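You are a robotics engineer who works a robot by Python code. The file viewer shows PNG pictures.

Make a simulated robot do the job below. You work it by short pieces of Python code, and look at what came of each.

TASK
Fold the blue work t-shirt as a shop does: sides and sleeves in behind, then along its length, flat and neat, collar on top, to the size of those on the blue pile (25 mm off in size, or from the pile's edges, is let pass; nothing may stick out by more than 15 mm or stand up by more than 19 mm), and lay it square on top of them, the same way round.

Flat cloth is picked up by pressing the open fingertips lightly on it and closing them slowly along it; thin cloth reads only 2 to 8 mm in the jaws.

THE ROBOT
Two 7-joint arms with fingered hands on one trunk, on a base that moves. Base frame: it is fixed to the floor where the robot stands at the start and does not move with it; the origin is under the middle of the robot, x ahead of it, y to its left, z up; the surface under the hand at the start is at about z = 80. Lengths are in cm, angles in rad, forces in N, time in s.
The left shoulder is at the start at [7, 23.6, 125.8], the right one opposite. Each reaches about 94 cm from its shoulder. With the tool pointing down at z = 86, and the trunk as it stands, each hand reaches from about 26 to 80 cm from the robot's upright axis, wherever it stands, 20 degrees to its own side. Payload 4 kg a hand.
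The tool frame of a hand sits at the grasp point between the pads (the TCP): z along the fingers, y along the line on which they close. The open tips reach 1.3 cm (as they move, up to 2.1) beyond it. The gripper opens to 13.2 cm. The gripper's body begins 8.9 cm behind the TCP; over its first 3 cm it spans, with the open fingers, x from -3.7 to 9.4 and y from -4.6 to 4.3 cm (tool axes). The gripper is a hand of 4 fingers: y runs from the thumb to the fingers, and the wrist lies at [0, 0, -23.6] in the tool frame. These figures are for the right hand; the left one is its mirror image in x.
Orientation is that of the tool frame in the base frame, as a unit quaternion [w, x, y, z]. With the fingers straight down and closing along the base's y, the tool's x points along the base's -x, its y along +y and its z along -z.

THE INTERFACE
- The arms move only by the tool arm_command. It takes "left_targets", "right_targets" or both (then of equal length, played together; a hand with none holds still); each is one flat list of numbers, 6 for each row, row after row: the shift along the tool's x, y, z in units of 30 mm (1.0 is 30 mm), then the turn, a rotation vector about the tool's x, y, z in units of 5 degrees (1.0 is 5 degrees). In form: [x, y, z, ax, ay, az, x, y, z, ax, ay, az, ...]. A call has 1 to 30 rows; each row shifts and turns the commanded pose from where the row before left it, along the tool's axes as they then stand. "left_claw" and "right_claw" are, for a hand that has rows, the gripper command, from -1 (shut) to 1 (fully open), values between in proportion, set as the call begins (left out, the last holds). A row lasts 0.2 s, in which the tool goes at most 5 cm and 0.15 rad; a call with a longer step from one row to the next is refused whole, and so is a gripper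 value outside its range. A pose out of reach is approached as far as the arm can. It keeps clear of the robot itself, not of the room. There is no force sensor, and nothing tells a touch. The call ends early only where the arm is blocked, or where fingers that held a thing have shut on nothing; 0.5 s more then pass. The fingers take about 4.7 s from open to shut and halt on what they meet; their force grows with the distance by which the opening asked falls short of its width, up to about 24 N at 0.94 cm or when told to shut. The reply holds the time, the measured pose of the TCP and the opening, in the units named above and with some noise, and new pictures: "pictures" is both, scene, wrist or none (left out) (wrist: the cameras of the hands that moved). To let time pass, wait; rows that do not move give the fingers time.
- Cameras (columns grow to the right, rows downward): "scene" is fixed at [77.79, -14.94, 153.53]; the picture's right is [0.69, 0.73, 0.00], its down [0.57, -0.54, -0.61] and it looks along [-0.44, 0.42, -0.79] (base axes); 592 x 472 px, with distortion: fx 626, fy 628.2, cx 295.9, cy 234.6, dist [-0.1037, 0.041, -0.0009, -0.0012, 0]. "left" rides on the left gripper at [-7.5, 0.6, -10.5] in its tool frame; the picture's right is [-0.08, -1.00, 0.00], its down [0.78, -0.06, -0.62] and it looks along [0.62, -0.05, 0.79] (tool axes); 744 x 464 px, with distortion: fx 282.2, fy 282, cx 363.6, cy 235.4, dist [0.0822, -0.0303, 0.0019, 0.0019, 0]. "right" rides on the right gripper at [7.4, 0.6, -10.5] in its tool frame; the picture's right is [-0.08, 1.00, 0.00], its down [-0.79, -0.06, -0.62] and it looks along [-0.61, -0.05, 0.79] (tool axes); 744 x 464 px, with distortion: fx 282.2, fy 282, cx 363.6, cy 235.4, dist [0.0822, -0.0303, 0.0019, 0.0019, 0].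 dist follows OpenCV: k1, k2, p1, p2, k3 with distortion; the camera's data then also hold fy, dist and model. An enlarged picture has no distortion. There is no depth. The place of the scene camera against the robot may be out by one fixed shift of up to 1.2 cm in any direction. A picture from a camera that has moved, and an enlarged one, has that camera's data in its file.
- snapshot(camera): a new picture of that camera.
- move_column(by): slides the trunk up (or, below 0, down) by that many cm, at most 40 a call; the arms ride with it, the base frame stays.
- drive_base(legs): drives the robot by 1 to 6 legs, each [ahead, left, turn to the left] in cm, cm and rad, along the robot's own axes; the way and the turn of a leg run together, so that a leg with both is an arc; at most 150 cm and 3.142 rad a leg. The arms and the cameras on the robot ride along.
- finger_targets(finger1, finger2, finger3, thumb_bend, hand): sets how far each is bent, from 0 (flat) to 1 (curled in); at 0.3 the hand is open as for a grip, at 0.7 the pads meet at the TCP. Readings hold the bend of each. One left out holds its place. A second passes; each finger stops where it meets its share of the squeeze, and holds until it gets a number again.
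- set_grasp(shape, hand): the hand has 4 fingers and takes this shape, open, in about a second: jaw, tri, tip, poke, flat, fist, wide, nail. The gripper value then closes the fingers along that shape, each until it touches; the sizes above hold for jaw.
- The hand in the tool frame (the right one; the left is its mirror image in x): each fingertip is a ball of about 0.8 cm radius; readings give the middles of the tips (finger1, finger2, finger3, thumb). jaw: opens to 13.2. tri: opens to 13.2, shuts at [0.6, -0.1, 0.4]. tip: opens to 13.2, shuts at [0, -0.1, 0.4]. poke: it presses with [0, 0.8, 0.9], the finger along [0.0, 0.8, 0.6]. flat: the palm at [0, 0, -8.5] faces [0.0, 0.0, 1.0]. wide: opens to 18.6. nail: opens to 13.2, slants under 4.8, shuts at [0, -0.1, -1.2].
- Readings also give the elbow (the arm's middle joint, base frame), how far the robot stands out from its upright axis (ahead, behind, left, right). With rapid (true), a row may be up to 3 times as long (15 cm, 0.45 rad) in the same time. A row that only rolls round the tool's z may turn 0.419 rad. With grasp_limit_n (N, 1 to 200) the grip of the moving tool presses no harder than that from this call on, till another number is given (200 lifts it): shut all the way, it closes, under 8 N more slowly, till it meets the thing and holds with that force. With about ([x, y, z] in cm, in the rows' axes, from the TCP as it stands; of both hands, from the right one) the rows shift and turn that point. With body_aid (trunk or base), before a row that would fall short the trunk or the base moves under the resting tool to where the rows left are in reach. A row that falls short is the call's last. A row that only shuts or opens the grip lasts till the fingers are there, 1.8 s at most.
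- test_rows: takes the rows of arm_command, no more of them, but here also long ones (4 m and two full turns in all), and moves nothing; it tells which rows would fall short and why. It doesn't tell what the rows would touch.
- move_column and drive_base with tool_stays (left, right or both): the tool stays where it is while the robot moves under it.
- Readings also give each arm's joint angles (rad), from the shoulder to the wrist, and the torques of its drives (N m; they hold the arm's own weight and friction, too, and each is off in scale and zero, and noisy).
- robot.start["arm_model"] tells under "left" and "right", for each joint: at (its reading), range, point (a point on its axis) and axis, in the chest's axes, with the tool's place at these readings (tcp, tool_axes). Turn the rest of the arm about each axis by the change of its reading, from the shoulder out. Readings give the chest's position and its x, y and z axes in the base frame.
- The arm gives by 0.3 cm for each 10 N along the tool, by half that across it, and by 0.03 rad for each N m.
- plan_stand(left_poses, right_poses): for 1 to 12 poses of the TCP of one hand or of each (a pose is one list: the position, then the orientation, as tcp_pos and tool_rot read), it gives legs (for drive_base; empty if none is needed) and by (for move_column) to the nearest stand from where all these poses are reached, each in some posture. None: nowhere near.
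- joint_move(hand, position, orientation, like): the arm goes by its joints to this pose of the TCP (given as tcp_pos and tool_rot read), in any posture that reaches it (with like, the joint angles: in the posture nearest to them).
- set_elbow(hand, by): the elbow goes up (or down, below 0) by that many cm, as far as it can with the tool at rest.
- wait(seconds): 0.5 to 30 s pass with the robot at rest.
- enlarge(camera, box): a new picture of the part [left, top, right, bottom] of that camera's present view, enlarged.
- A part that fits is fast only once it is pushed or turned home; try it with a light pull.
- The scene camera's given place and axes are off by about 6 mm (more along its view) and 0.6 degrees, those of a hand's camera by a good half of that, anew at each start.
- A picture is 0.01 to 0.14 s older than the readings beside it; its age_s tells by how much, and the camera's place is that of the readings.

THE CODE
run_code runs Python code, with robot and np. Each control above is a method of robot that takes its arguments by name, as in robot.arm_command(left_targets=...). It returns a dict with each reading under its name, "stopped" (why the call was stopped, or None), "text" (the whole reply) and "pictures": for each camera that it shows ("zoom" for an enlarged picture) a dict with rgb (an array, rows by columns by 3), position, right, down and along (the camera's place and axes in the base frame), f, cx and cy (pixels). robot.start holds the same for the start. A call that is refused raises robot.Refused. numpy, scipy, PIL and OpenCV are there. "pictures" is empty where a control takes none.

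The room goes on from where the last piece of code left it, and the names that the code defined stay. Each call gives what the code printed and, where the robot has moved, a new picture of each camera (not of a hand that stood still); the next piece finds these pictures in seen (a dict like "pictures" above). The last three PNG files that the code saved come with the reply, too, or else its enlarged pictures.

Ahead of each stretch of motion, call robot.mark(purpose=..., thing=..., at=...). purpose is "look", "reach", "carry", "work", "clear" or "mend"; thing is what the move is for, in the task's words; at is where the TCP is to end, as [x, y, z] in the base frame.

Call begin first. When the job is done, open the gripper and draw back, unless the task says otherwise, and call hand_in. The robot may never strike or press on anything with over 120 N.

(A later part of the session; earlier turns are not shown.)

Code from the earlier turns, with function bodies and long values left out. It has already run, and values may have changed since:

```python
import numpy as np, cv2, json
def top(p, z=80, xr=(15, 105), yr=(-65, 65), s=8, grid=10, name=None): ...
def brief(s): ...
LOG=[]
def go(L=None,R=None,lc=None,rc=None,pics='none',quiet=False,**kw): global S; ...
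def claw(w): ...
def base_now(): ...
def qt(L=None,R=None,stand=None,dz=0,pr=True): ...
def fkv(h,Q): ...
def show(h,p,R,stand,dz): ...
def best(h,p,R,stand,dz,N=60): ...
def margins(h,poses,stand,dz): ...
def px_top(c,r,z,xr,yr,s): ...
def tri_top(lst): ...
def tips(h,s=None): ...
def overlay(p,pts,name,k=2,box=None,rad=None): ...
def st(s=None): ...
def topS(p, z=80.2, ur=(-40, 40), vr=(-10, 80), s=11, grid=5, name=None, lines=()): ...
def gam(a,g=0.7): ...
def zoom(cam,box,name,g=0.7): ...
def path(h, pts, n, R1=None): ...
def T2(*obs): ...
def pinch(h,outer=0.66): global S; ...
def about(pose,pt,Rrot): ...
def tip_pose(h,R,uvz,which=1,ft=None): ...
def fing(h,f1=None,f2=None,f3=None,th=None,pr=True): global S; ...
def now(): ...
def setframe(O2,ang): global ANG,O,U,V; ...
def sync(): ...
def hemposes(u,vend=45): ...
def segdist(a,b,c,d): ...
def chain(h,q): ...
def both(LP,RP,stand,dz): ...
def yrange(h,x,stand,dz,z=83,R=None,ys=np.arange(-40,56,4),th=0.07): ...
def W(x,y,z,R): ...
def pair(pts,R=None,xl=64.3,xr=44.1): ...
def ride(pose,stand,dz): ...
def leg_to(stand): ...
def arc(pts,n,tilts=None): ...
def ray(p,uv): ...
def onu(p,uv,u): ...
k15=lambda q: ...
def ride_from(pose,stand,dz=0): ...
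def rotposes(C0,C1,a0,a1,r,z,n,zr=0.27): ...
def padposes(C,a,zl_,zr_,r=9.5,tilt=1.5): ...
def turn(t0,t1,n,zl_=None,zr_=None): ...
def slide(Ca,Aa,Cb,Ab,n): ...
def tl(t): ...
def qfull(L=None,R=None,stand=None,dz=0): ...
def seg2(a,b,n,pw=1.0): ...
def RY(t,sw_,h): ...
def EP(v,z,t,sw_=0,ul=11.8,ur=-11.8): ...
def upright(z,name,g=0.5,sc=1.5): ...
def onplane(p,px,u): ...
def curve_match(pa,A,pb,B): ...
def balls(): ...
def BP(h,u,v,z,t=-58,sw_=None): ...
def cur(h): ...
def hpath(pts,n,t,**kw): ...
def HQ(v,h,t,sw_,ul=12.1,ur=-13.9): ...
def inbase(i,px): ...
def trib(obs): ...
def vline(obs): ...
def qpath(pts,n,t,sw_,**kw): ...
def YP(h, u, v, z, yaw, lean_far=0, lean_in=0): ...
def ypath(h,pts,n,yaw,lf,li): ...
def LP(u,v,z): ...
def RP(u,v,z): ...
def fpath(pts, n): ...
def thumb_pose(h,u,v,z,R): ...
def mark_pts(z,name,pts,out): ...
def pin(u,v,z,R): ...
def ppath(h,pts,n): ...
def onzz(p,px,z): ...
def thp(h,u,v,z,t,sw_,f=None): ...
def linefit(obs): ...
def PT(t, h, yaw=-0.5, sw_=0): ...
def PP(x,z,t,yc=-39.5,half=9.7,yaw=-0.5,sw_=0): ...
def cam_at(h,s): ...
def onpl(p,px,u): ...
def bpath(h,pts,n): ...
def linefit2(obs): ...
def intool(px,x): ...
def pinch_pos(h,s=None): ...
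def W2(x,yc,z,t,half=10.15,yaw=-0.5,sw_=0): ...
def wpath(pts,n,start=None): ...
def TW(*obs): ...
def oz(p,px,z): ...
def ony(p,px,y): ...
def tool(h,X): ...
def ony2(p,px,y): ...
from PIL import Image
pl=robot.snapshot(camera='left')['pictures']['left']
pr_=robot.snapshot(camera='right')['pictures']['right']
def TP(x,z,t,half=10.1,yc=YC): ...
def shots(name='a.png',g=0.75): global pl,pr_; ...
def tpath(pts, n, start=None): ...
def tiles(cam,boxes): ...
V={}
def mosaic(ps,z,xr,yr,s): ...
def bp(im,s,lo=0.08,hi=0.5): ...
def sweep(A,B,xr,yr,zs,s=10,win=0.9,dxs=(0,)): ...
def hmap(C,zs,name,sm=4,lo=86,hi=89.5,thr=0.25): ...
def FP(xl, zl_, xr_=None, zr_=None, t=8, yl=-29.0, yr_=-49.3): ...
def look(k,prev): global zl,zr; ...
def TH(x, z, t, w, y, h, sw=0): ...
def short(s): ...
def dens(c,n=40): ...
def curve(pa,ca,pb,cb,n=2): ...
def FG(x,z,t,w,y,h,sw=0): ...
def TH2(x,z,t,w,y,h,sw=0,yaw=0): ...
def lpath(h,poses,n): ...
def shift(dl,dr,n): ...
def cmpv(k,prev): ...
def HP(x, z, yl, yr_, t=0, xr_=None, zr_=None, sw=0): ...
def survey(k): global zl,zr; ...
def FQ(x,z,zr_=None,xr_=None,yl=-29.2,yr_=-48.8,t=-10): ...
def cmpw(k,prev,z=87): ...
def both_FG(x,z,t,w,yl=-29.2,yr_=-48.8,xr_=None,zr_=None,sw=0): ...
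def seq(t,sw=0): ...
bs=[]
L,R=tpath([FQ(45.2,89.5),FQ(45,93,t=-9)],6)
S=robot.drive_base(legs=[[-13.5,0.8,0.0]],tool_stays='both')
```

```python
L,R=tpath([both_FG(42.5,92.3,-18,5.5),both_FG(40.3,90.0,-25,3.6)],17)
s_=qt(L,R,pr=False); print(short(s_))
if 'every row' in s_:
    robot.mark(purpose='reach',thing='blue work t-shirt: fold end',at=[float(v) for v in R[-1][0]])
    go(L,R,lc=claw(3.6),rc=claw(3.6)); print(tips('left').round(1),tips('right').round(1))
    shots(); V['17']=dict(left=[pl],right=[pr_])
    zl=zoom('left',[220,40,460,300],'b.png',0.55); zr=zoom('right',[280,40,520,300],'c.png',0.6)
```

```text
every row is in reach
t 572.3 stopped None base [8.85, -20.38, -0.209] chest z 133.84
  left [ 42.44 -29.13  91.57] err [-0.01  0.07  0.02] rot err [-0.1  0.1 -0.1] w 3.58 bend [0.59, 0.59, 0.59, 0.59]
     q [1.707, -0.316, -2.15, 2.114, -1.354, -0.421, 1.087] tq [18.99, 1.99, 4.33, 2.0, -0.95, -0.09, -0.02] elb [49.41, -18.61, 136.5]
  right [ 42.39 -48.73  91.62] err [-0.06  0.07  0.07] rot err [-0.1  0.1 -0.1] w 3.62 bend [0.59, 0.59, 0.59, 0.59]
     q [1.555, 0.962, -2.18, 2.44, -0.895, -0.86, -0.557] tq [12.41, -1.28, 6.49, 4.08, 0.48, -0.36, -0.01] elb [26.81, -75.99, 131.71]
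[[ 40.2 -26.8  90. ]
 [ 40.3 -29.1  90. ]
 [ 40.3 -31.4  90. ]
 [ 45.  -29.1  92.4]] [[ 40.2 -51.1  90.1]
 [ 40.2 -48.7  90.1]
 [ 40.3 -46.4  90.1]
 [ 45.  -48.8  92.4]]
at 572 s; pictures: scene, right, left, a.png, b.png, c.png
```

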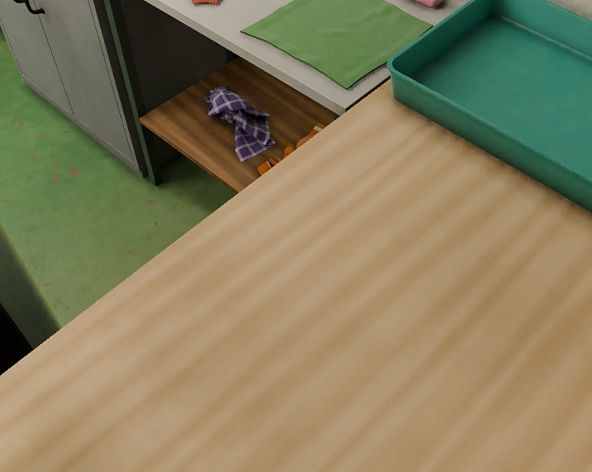

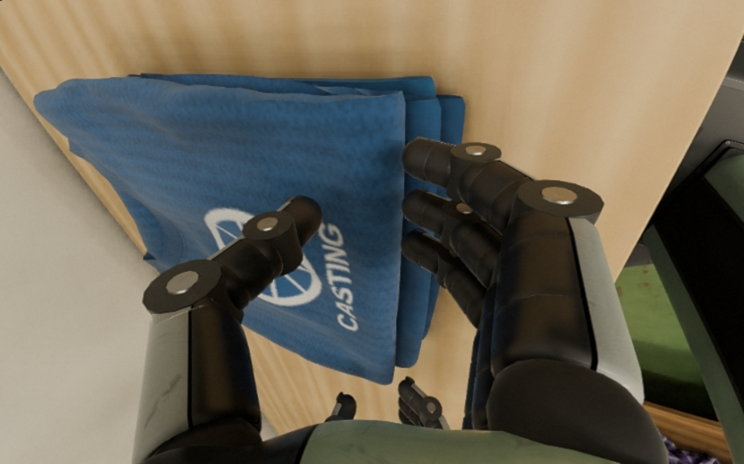

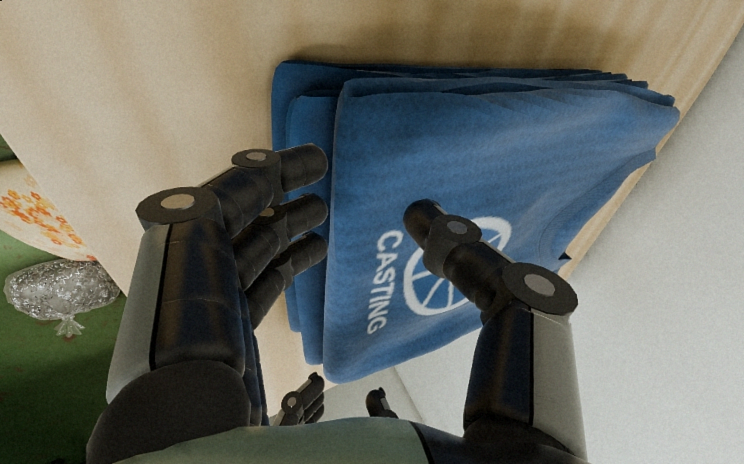

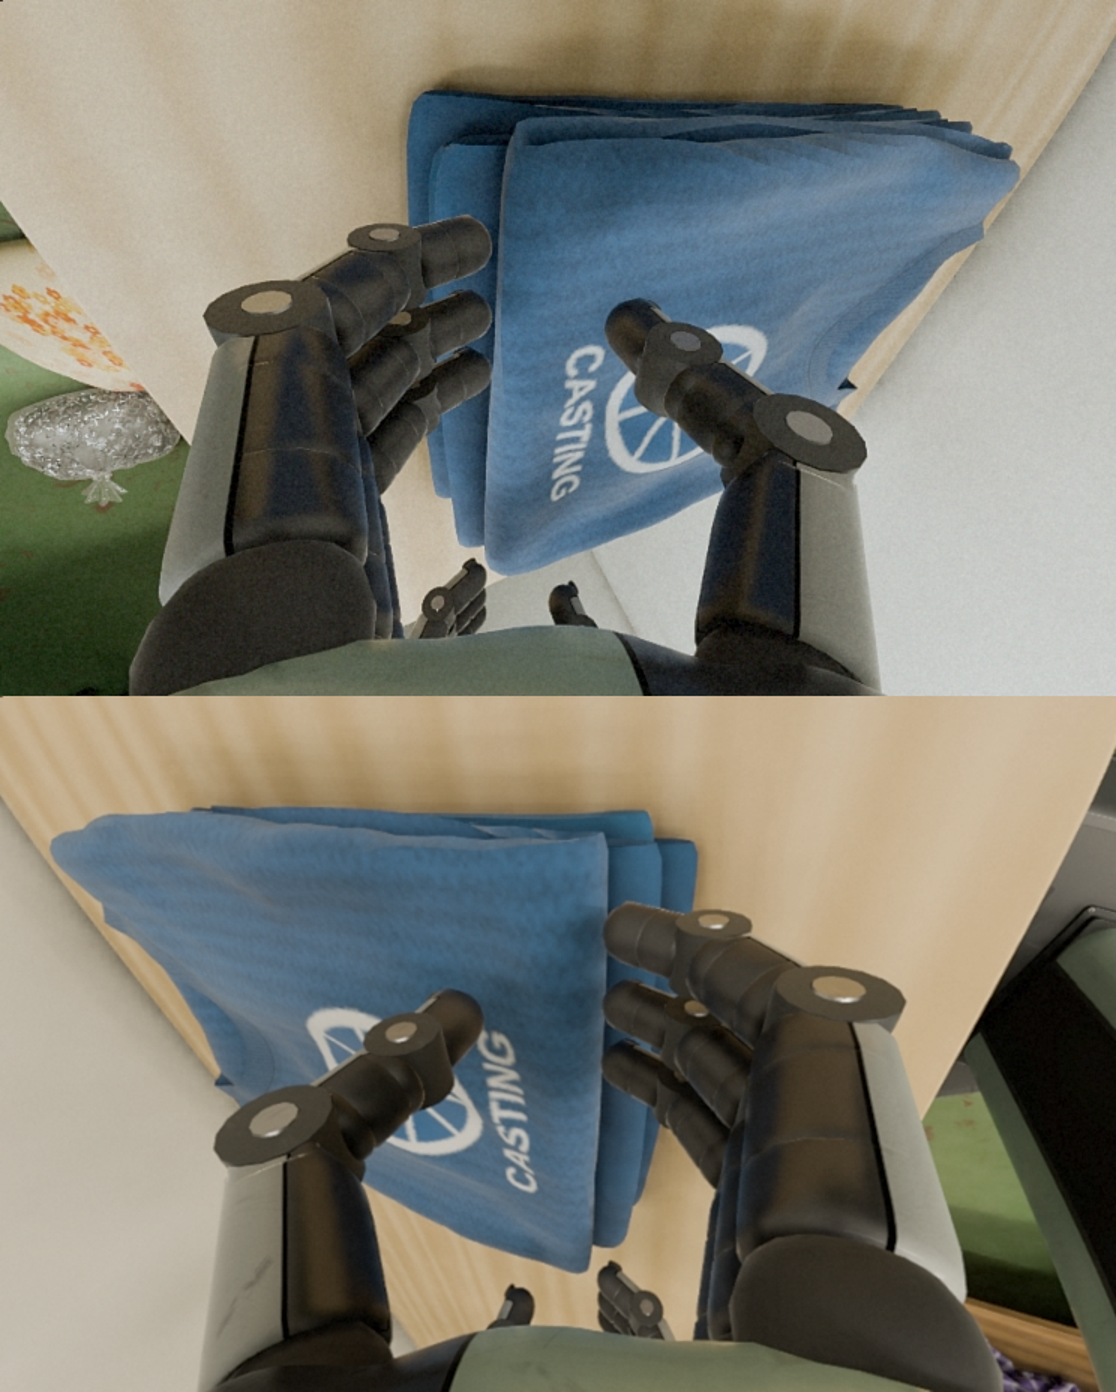

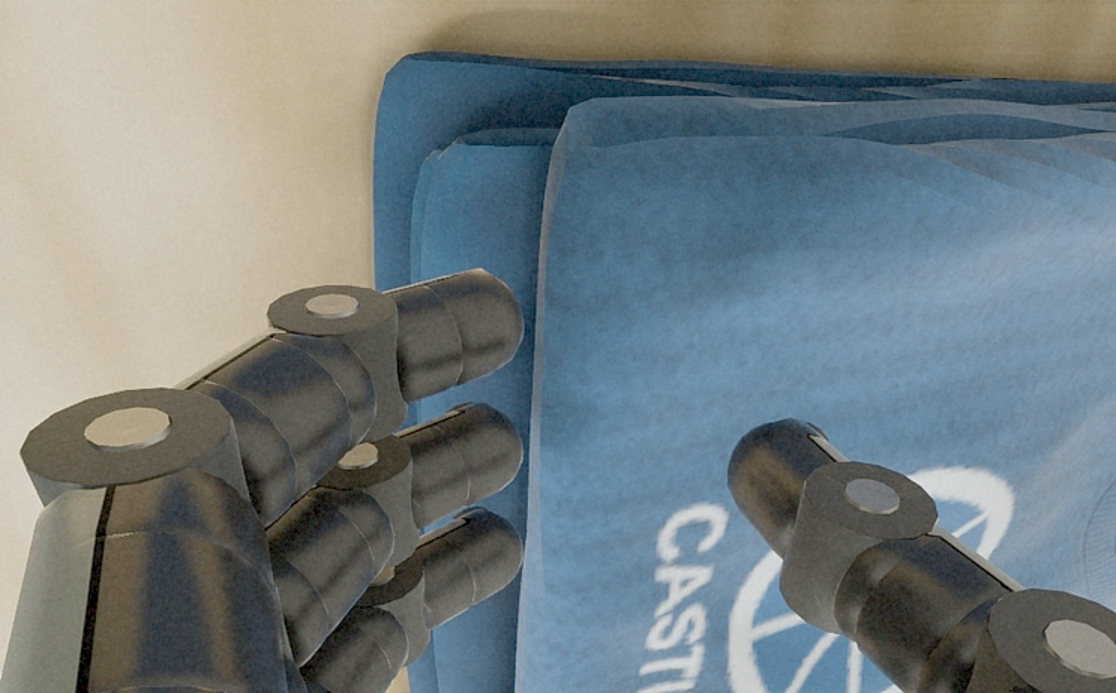

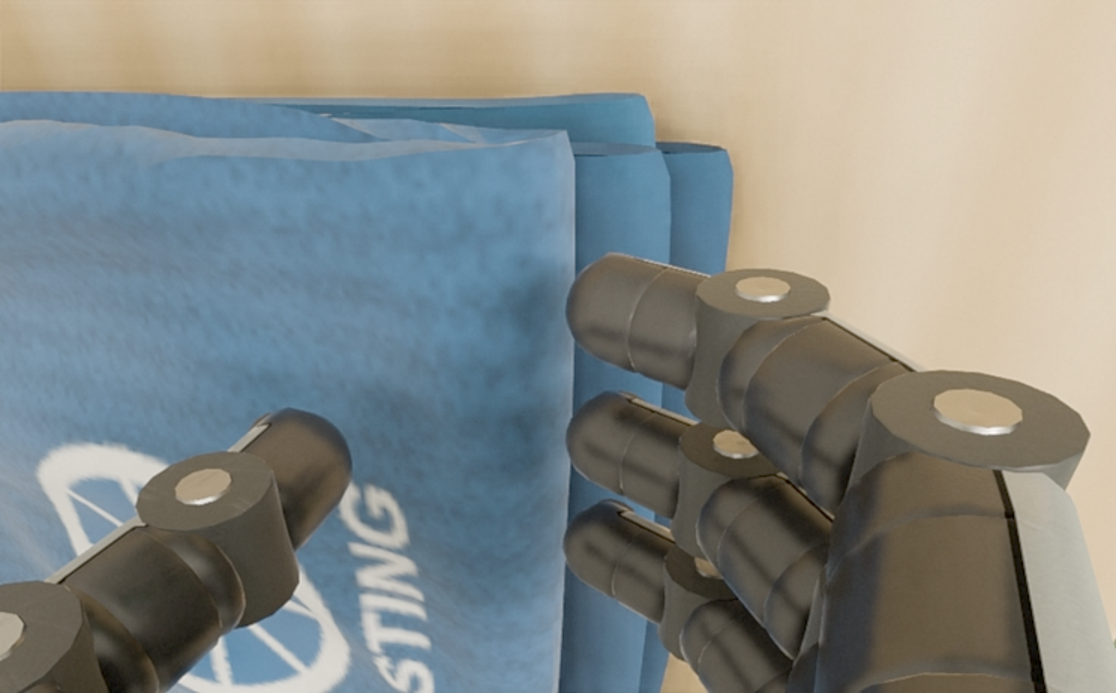

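```python
print(pl['position'],pr_['position'])
print('mine L',[oz(zl,q,86.5) for q in [(562,125),(541,230),(528,450),(515,680)]],oz(pl,(485,540),86.5))
print('mine R',[oz(zr,q,86.5) for q in [(570,135),(576,230),(571,480),(560,680)]],oz(pr_,(591,1250-696),86.5))
print('top pile L',[oz(zl,q,84.5) for q in [(435,170),(421,240)]],oz(pl,(456,530),84.5),'R',[oz(zr,q,84.5) for q in [(660,160),(669,240),(645,660)]],oz(pr_,(631,1225-696),84.5))
print('bottom pile L',[oz(zl,q,80.6) for q in [(385,80),(373,200)]],'R',[oz(zr,q,80.6) for q in [(733,170),(727,260)]])
a=top(pl,86.3,(36,56),(-56,-22),30,1); b=top(pr_,86.3,(36,56),(-56,-22),30,1)
Image.fromarray(gam(np.vstack([a,b]),0.6)).save('a.png')
```

```text
[ 37.49 -21.69 100.78] [ 37.47 -56.17 100.81]
mine L [[43.18, -24.72, 86.5], [42.8, -26.57, 86.5], [42.55, -31.6, 86.5], [42.17, -39.62, 86.5]] [41.98, -49.19, 86.5]
mine R [[42.27, -52.97, 86.5], [42.14, -51.31, 86.5], [42.19, -45.45, 86.5], [42.47, -38.07, 86.5]] [43.14, -25.91, 86.5]
top pile L [[41.28, -25.93, 84.5], [40.89, -27.29, 84.5]] [40.53, -50.24, 84.5] R [[41.08, -52.1, 84.5], [40.77, -50.55, 84.5], [40.4, -37.67, 84.5]] [40.87, -27.46, 84.5]
bottom pile L [[41.19, -24.99, 80.6], [40.62, -27.59, 80.6]] R [[40.2, -50.95, 80.6], [40.06, -48.8, 80.6]]
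at 572 s; pictures: a.png
```

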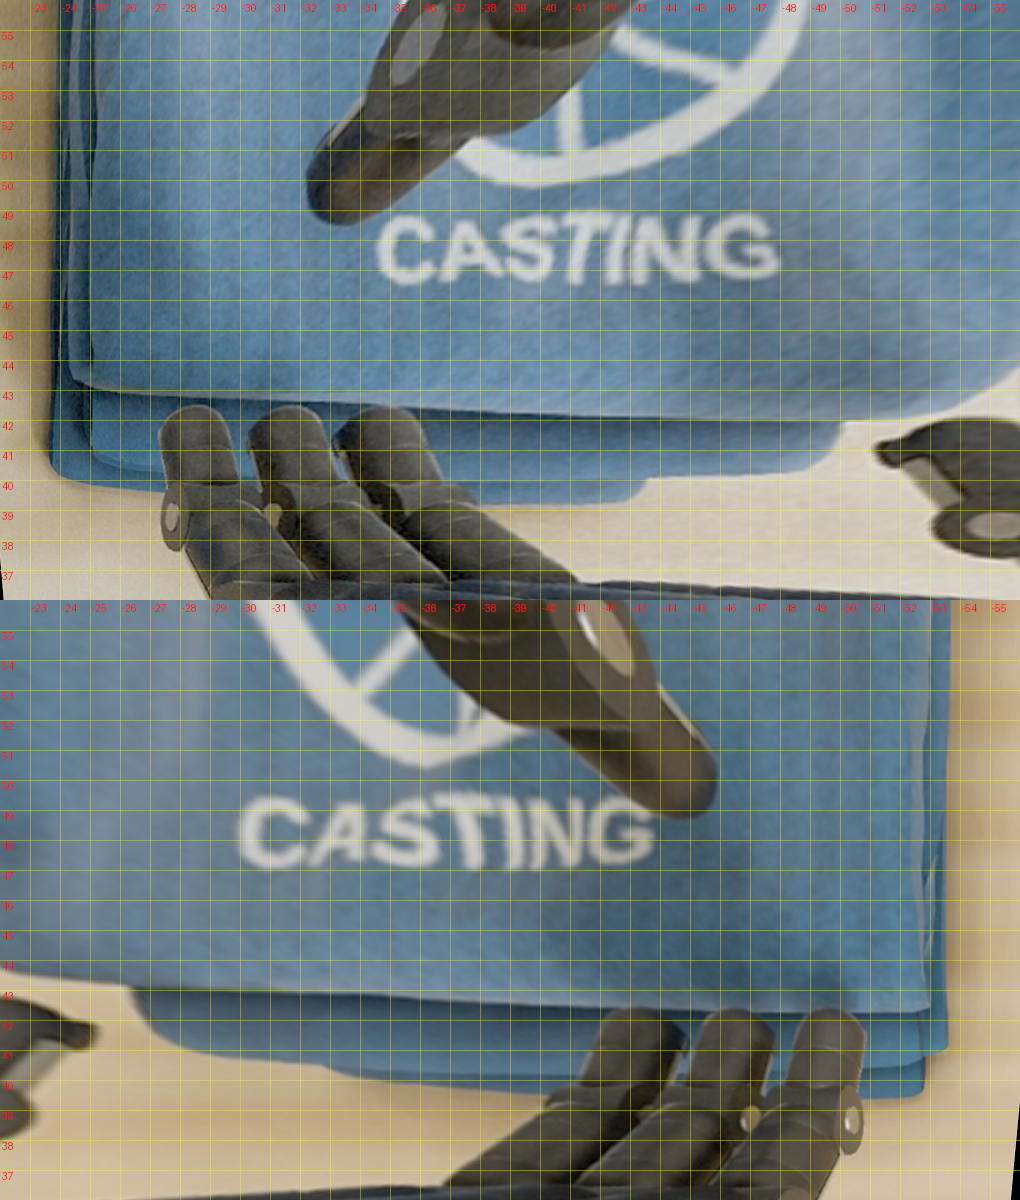

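```python
def PZ(xt,z,w,dxr=-0.5,t=-25):
    # thumb at x=xt, finger centre at height z
    out=[]
    for h,y,x in [('left',-29.2,xt),('right',-48.8,xt+dxr)]:
        R=PT(t,h,0,0); th=R@np.array([0,-(w/2+0.95),0.38]); fg=R@np.array([0,w/2+0.8,0.5])
        out.append((np.array([x-th[0],y,z-fg[2]]),R))
    return out
L,R=tpath([PZ(45.25,88,3.6),PZ(45.3,86.5,3.6)],6)
robot.mark(purpose='reach',thing='blue work t-shirt: fold end',at=[float(v) for v in R[-1][0]])
go(L,R,quiet=True); st()
ws=np.clip(3.6-2.8*0.2*np.arange(1,8),1.0,None)
P=[PZ(45.3,86.45+0.1*(w<1.2),w) for w in ws]
L=[p[0] for p in P]; R=[p[1] for p in P]
s_=qt(L,R,pr=False); print(short(s_))
shots()
```

```text
left cmd z 88.05 z 88.10 tips z [86.56 86.55 86.48 88.98] ft [ 2.66  0.46  2.61  0.49  2.61  0.57 -2.71  0.29] w 3.58 tq [19.64, 0.86, 4.2, 2.58, -1.04, -0.06, 0.0]
right cmd z 88.05 z 88.11 tips z [86.58 86.62 86.58 88.92] ft [ 2.61  0.49  2.58  0.44  2.58  0.48 -2.75  0.38] w 3.62 tq [12.4, 0.02, 6.18, 5.46, 0.62, -0.35, 0.01]
every row is in reach
at 574 s; pictures: scene, right, left, a.png
```

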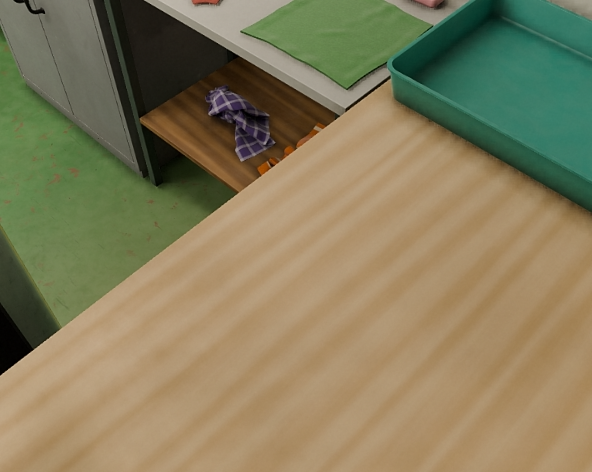

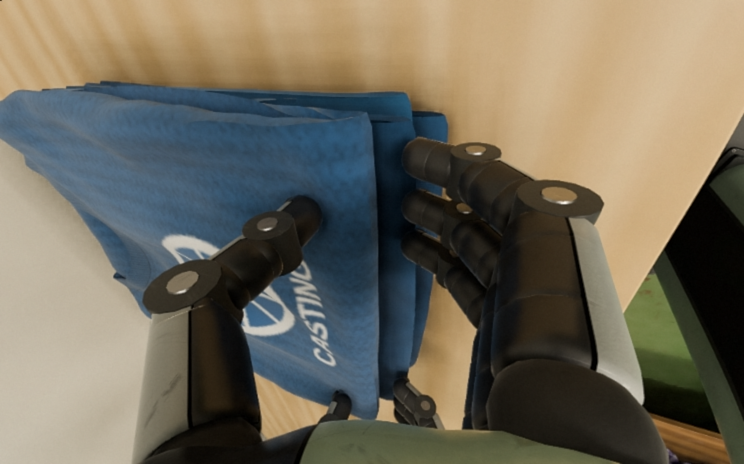

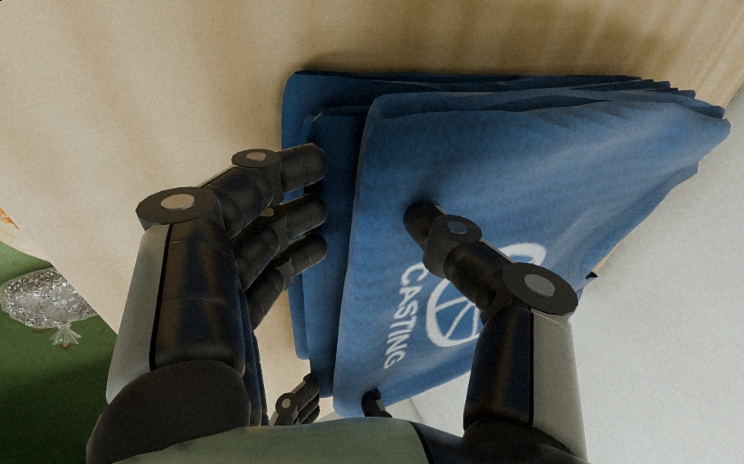

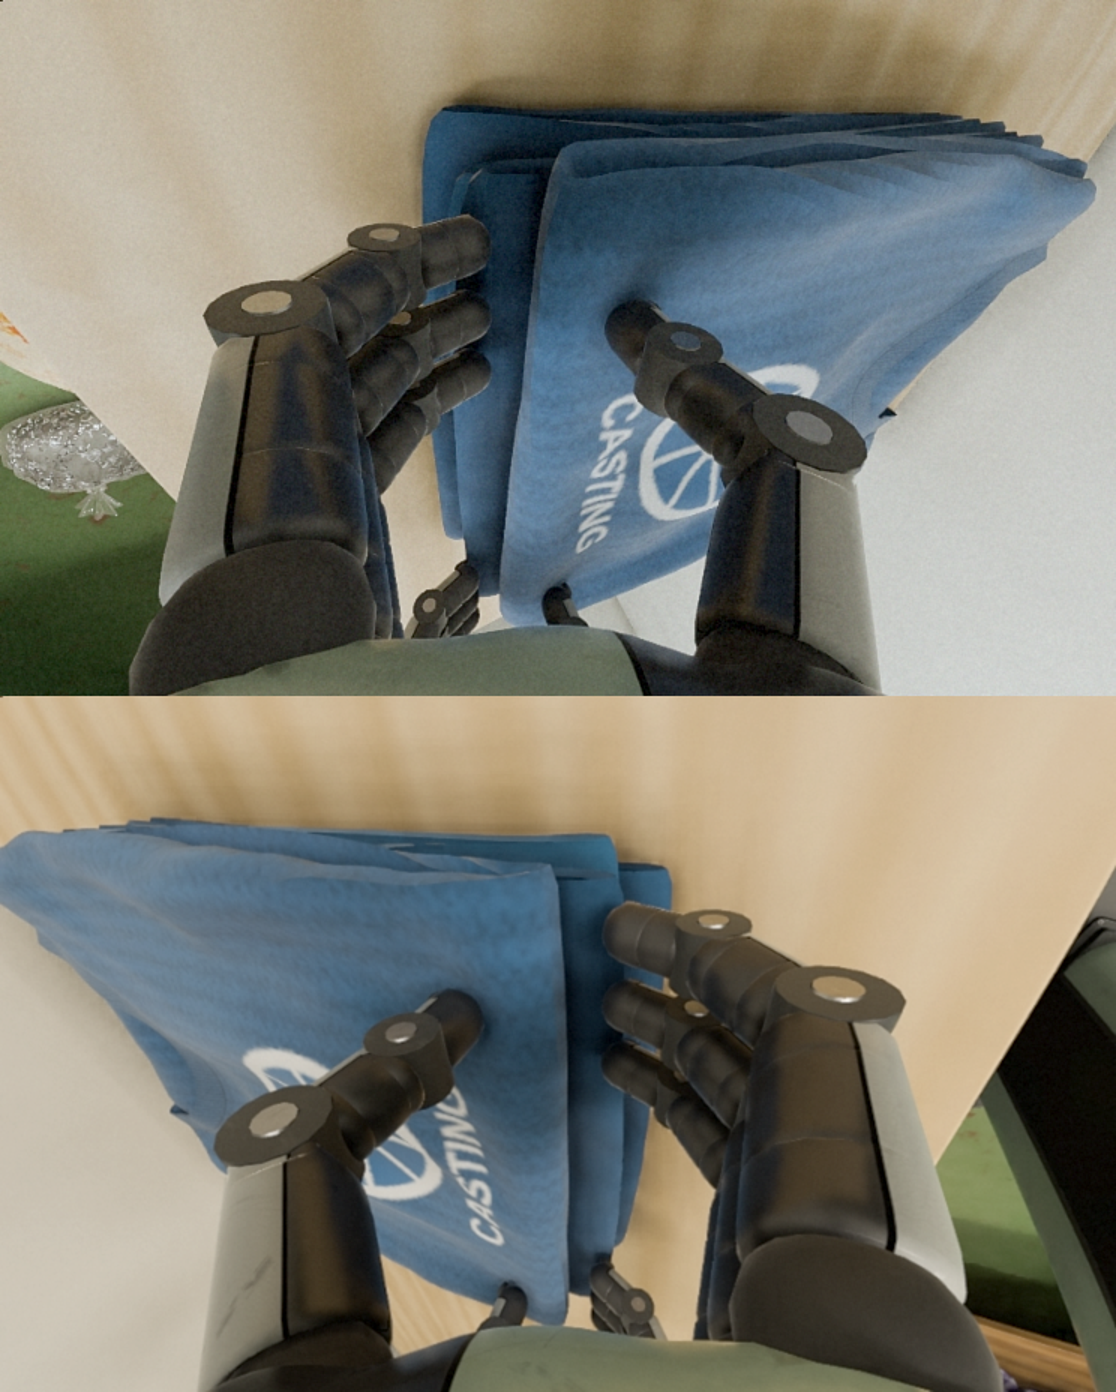

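```python
robot.mark(purpose='work',thing='blue work t-shirt: pinch the fold end',at=[float(v) for v in R[-1][0]])
go(L,R,lc=claw(0.9),rc=claw(0.9),quiet=True); st(); print(tips('left').round(1),tips('right').round(1))
zl=zoom('left',[250,60,490,300],'b.png',0.55); zr=zoom('right',[260,60,500,300],'c.png',0.6)
shots(); V['18']=dict(left=[pl],right=[pr_])
```

```text
left cmd z 87.55 z 87.63 tips z [87.09 86.81 86.96 87.81] ft [ 0.7   0.27  1.02  0.43  0.77  0.38 -0.49  0.03] w 0.67 tq [20.08, 0.32, 3.83, 1.73, -1.15, -0.09, 0.0]
right cmd z 87.55 z 87.67 tips z [87.14 86.86 87.   87.95] ft [ 0.69  0.27  0.88  0.48  0.75  0.38 -0.57 -0.04] w 0.7 tq [12.03, -0.58, 6.26, 4.87, 0.59, -0.4, 0.04]
[[ 43.2 -26.8  87.1]
 [ 43.  -29.1  86.8]
 [ 43.2 -31.5  87. ]
 [ 44.2 -29.1  87.8]] [[ 42.8 -51.   87.1]
 [ 42.7 -48.9  86.9]
 [ 42.8 -46.5  87. ]
 [ 43.8 -48.8  87.9]]
at 577 s; pictures: scene, right, left, b.png, c.png, a.png
```

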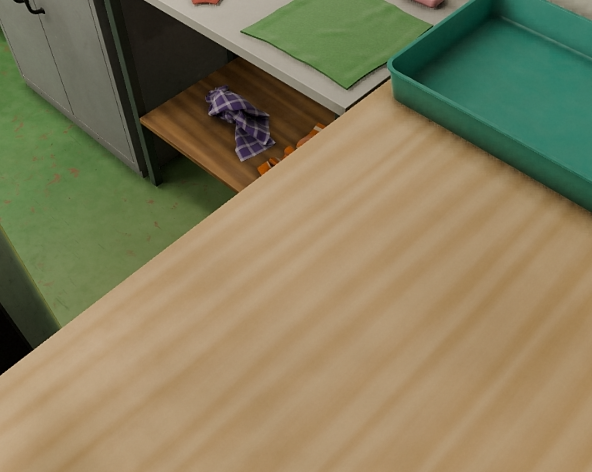

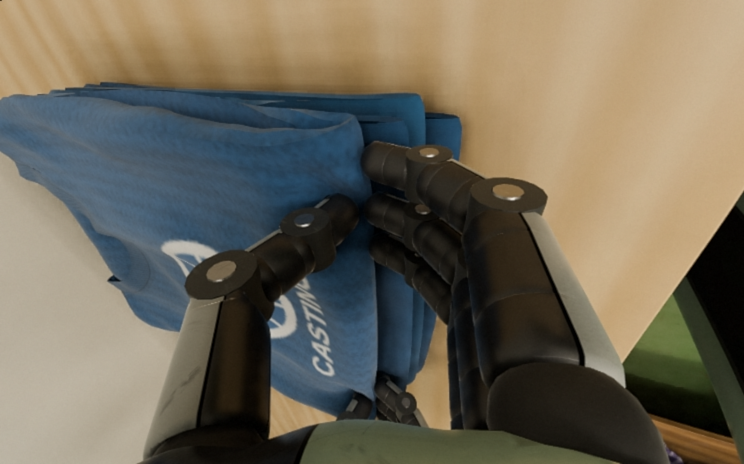

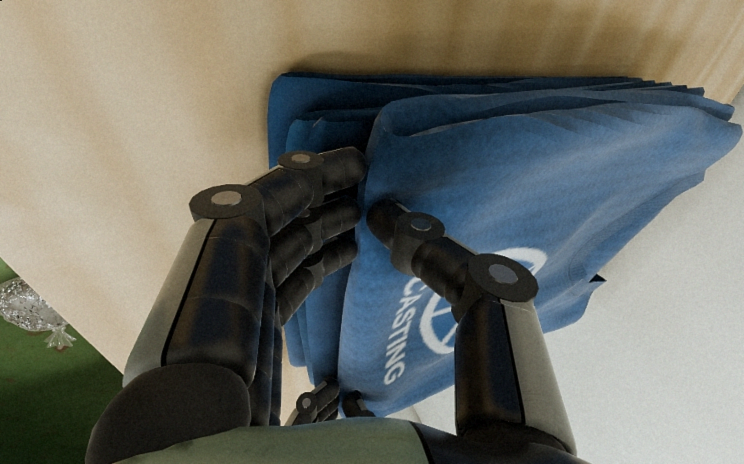

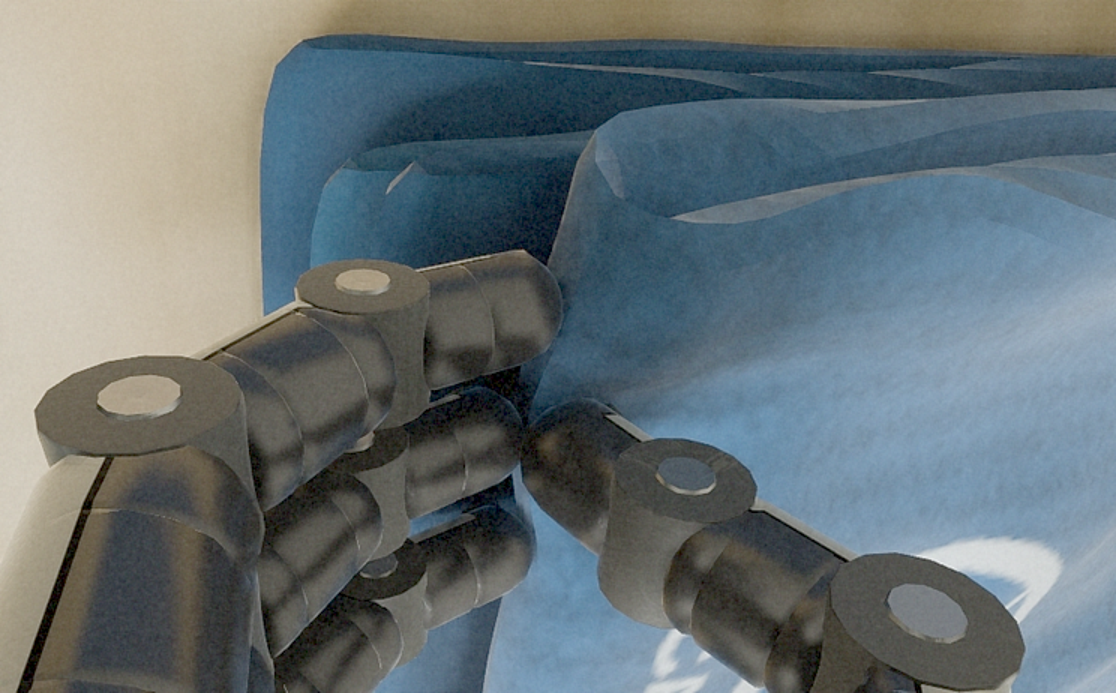

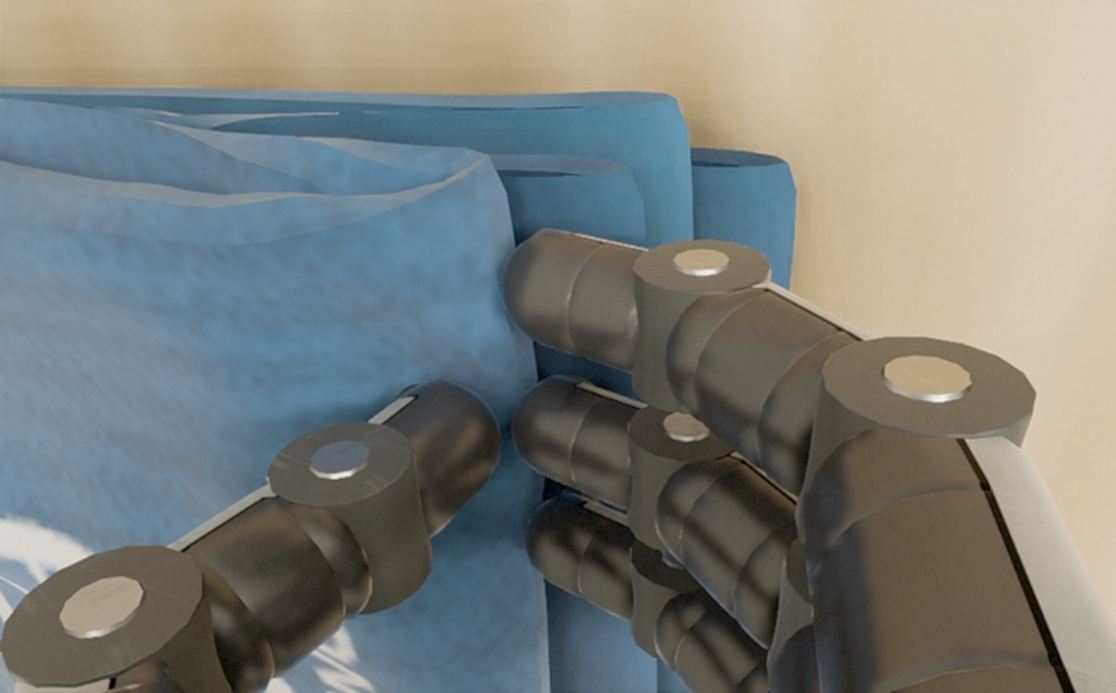

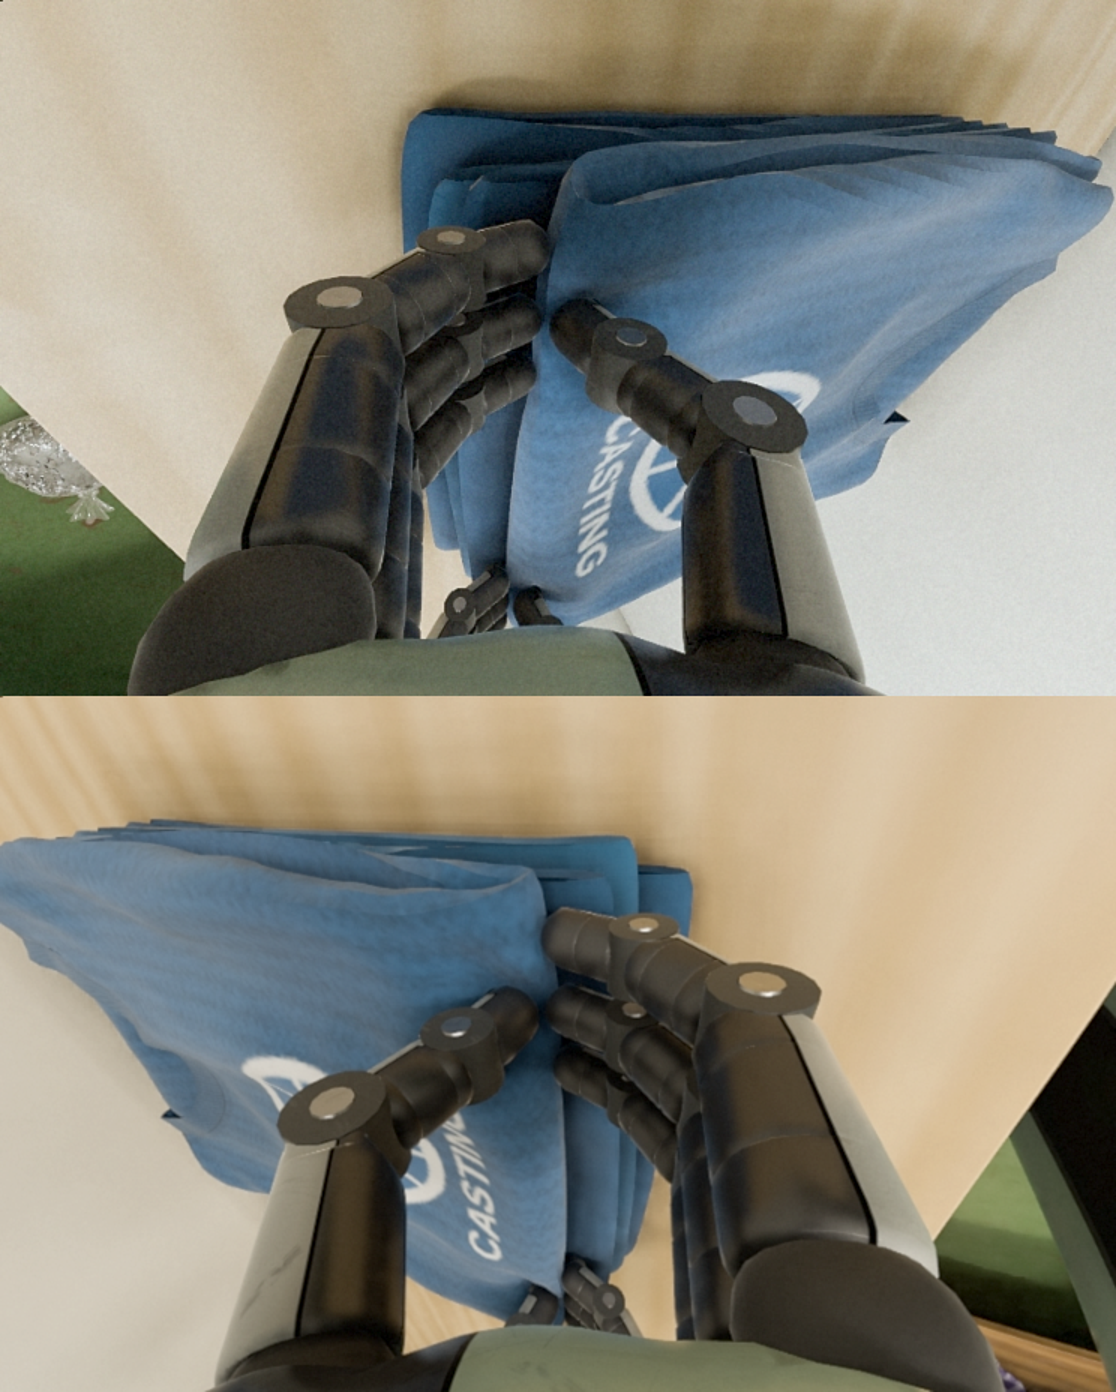

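```python
a17,b17=V['17']['left'][0],V['17']['right'][0]
print('mine left corner',TW((a17,(515,125)),(b17,(587,1268-696))))
print('mine right corner',TW((a17,(488,566)),(b17,(604,833-696))))
print('pile top left corner',TW((a17,(440,150)),(b17,(627,1241-696))))
print('pile top right corner',TW((a17,(459,541)),(b17,(658,846-696))))
print('pile bottom right corner',TW((a17,(436,494)),(b17,(696,844-696))))
print('right inner fingertip',TW((a17,(474,570)),(b17,(624,1066-696))),tips('right',LOG[-3]).round(2))
print('left inner fingertip',TW((a17,(470,370)),(b17,(610,1273-696))),tips('left',LOG[-3]).round(2))
z3=zoom('left',[290,365,390,430],'b.png',0.55); z4=zoom('right',[330,365,430,430],'c.png',0.55)
```

```text
mine left corner (array([ 43.15, -24.39,  87.05]), array([0.12, 0.12]))
mine right corner (array([ 42.28, -53.01,  86.42]), array([0.07, 0.07]))
pile top left corner (array([ 41.11, -25.59,  84.74]), array([0.08, 0.08]))
pile top right corner (array([ 40.88, -52.15,  84.34]), array([0.17, 0.17]))
pile bottom right corner (array([ 40.17, -51.3 ,  80.5 ]), array([0.17, 0.17]))
right inner fingertip (array([ 40.45, -46.18,  89.45]), array([0.04, 0.04])) [[ 40.23 -51.1   90.08]
 [ 40.24 -48.74  90.13]
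 [ 40.26 -46.42  90.1 ]
 [ 45.04 -48.82  92.43]]
left inner fingertip (array([ 40.61, -31.37,  89.83]), array([0.12, 0.12])) [[ 40.23 -26.84  90.03]
 [ 40.28 -29.1   90.03]
 [ 40.31 -31.4   89.96]
 [ 45.02 -29.13  92.45]]
at 577 s; pictures: b.png, c.png
```

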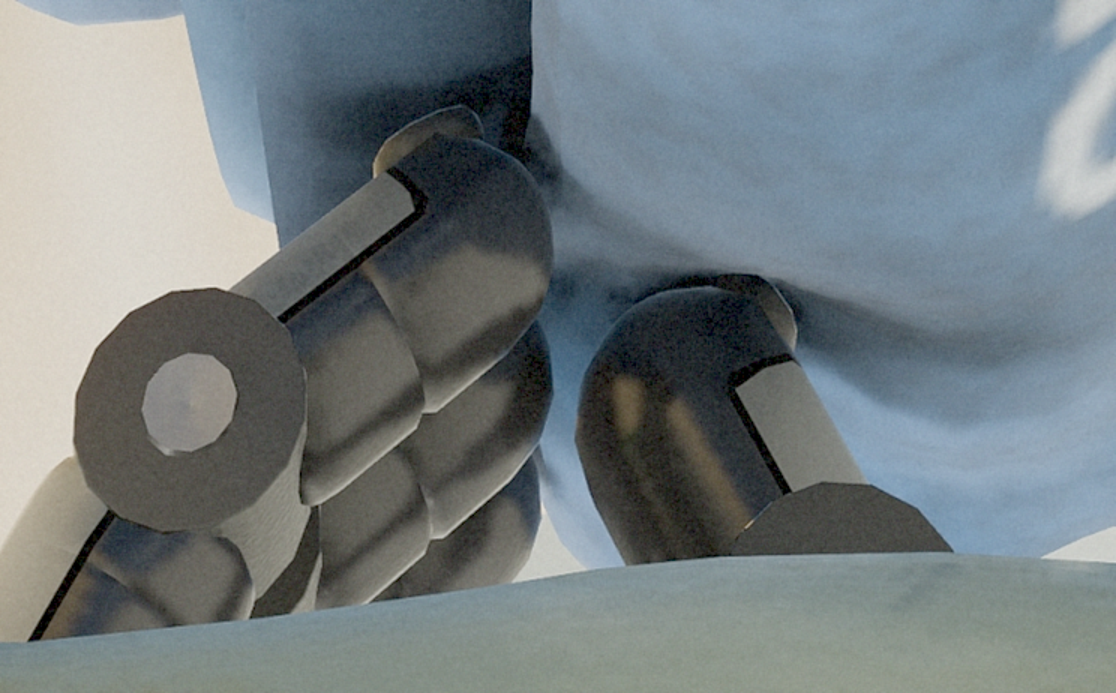

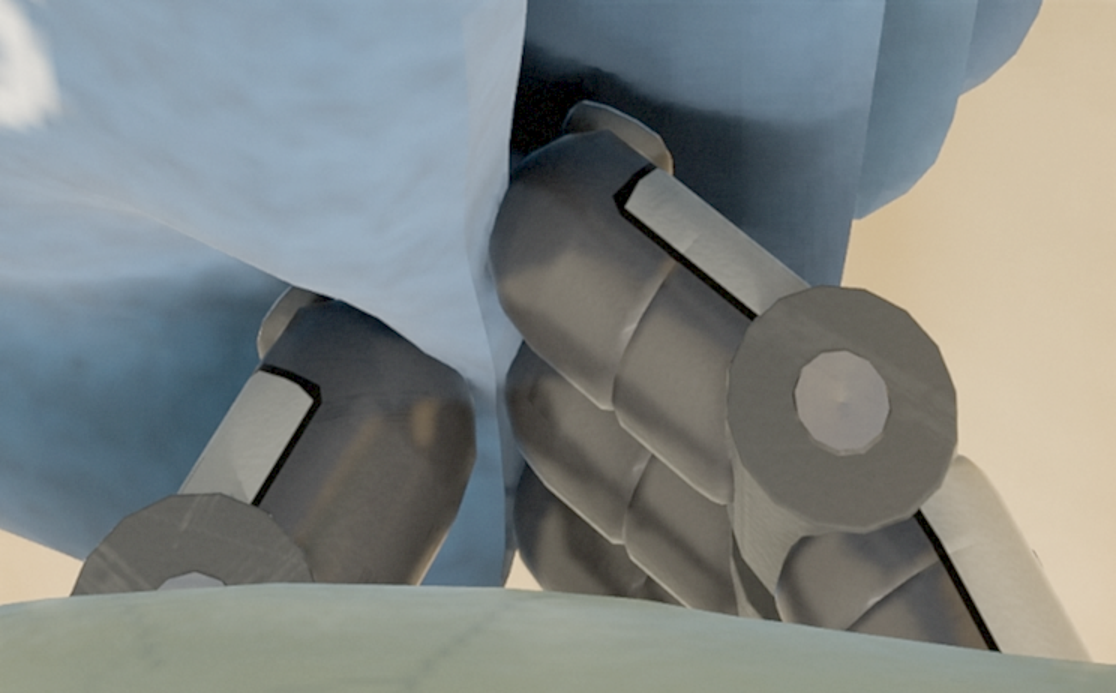

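```python
L,R=shift([-1.4,0,0.15],[-1.2,0,0.15],6)
robot.mark(purpose='work',thing='blue work t-shirt: draw it square onto the pile',at=[float(v) for v in R[-1][0]])
go(L,R,quiet=True); st()
z3=zoom('left',[290,365,390,430],'x1.png',0.55); z4=zoom('right',[330,365,430,430],'x2.png',0.55)
Image.fromarray(gam(np.vstack([z3['rgb'],z4['rgb']]),0.55)).save('b.png')
def cmpx(k,prev,z=86.5):
    shots('c.png'); V[k]=dict(left=[pl],right=[pr_]); rows=[]
    for kk in [prev,k]:
        a=top(V[kk]['left'][0],z,(38,56),(-42,-22),28,1); b=top(V[kk]['right'][0],z,(38,56),(-56,-36),28,1)
        rows.append(np.hstack([a,b]))
    Image.fromarray(gam(np.vstack(rows),0.55)).save('a.png')
cmpx('19','18')
```

```text
left cmd z 87.70 z 87.75 tips z [86.76 86.75 86.79 88.08] ft [ 1.22  0.52  1.28  0.51  1.16  0.52 -1.49  0.33] w 0.97 tq [19.35, 0.08, 4.51, 2.0, -0.98, -0.1, 0.03]
right cmd z 87.70 z 87.76 tips z [86.79 86.73 86.68 88.07] ft [ 1.22  0.51  1.27  0.55  1.26  0.6  -1.46  0.34] w 0.83 tq [11.82, -0.37, 5.82, 5.16, 0.51, -0.26, 0.04]
at 579 s; pictures: scene, right, left, b.png, c.png, a.png
```

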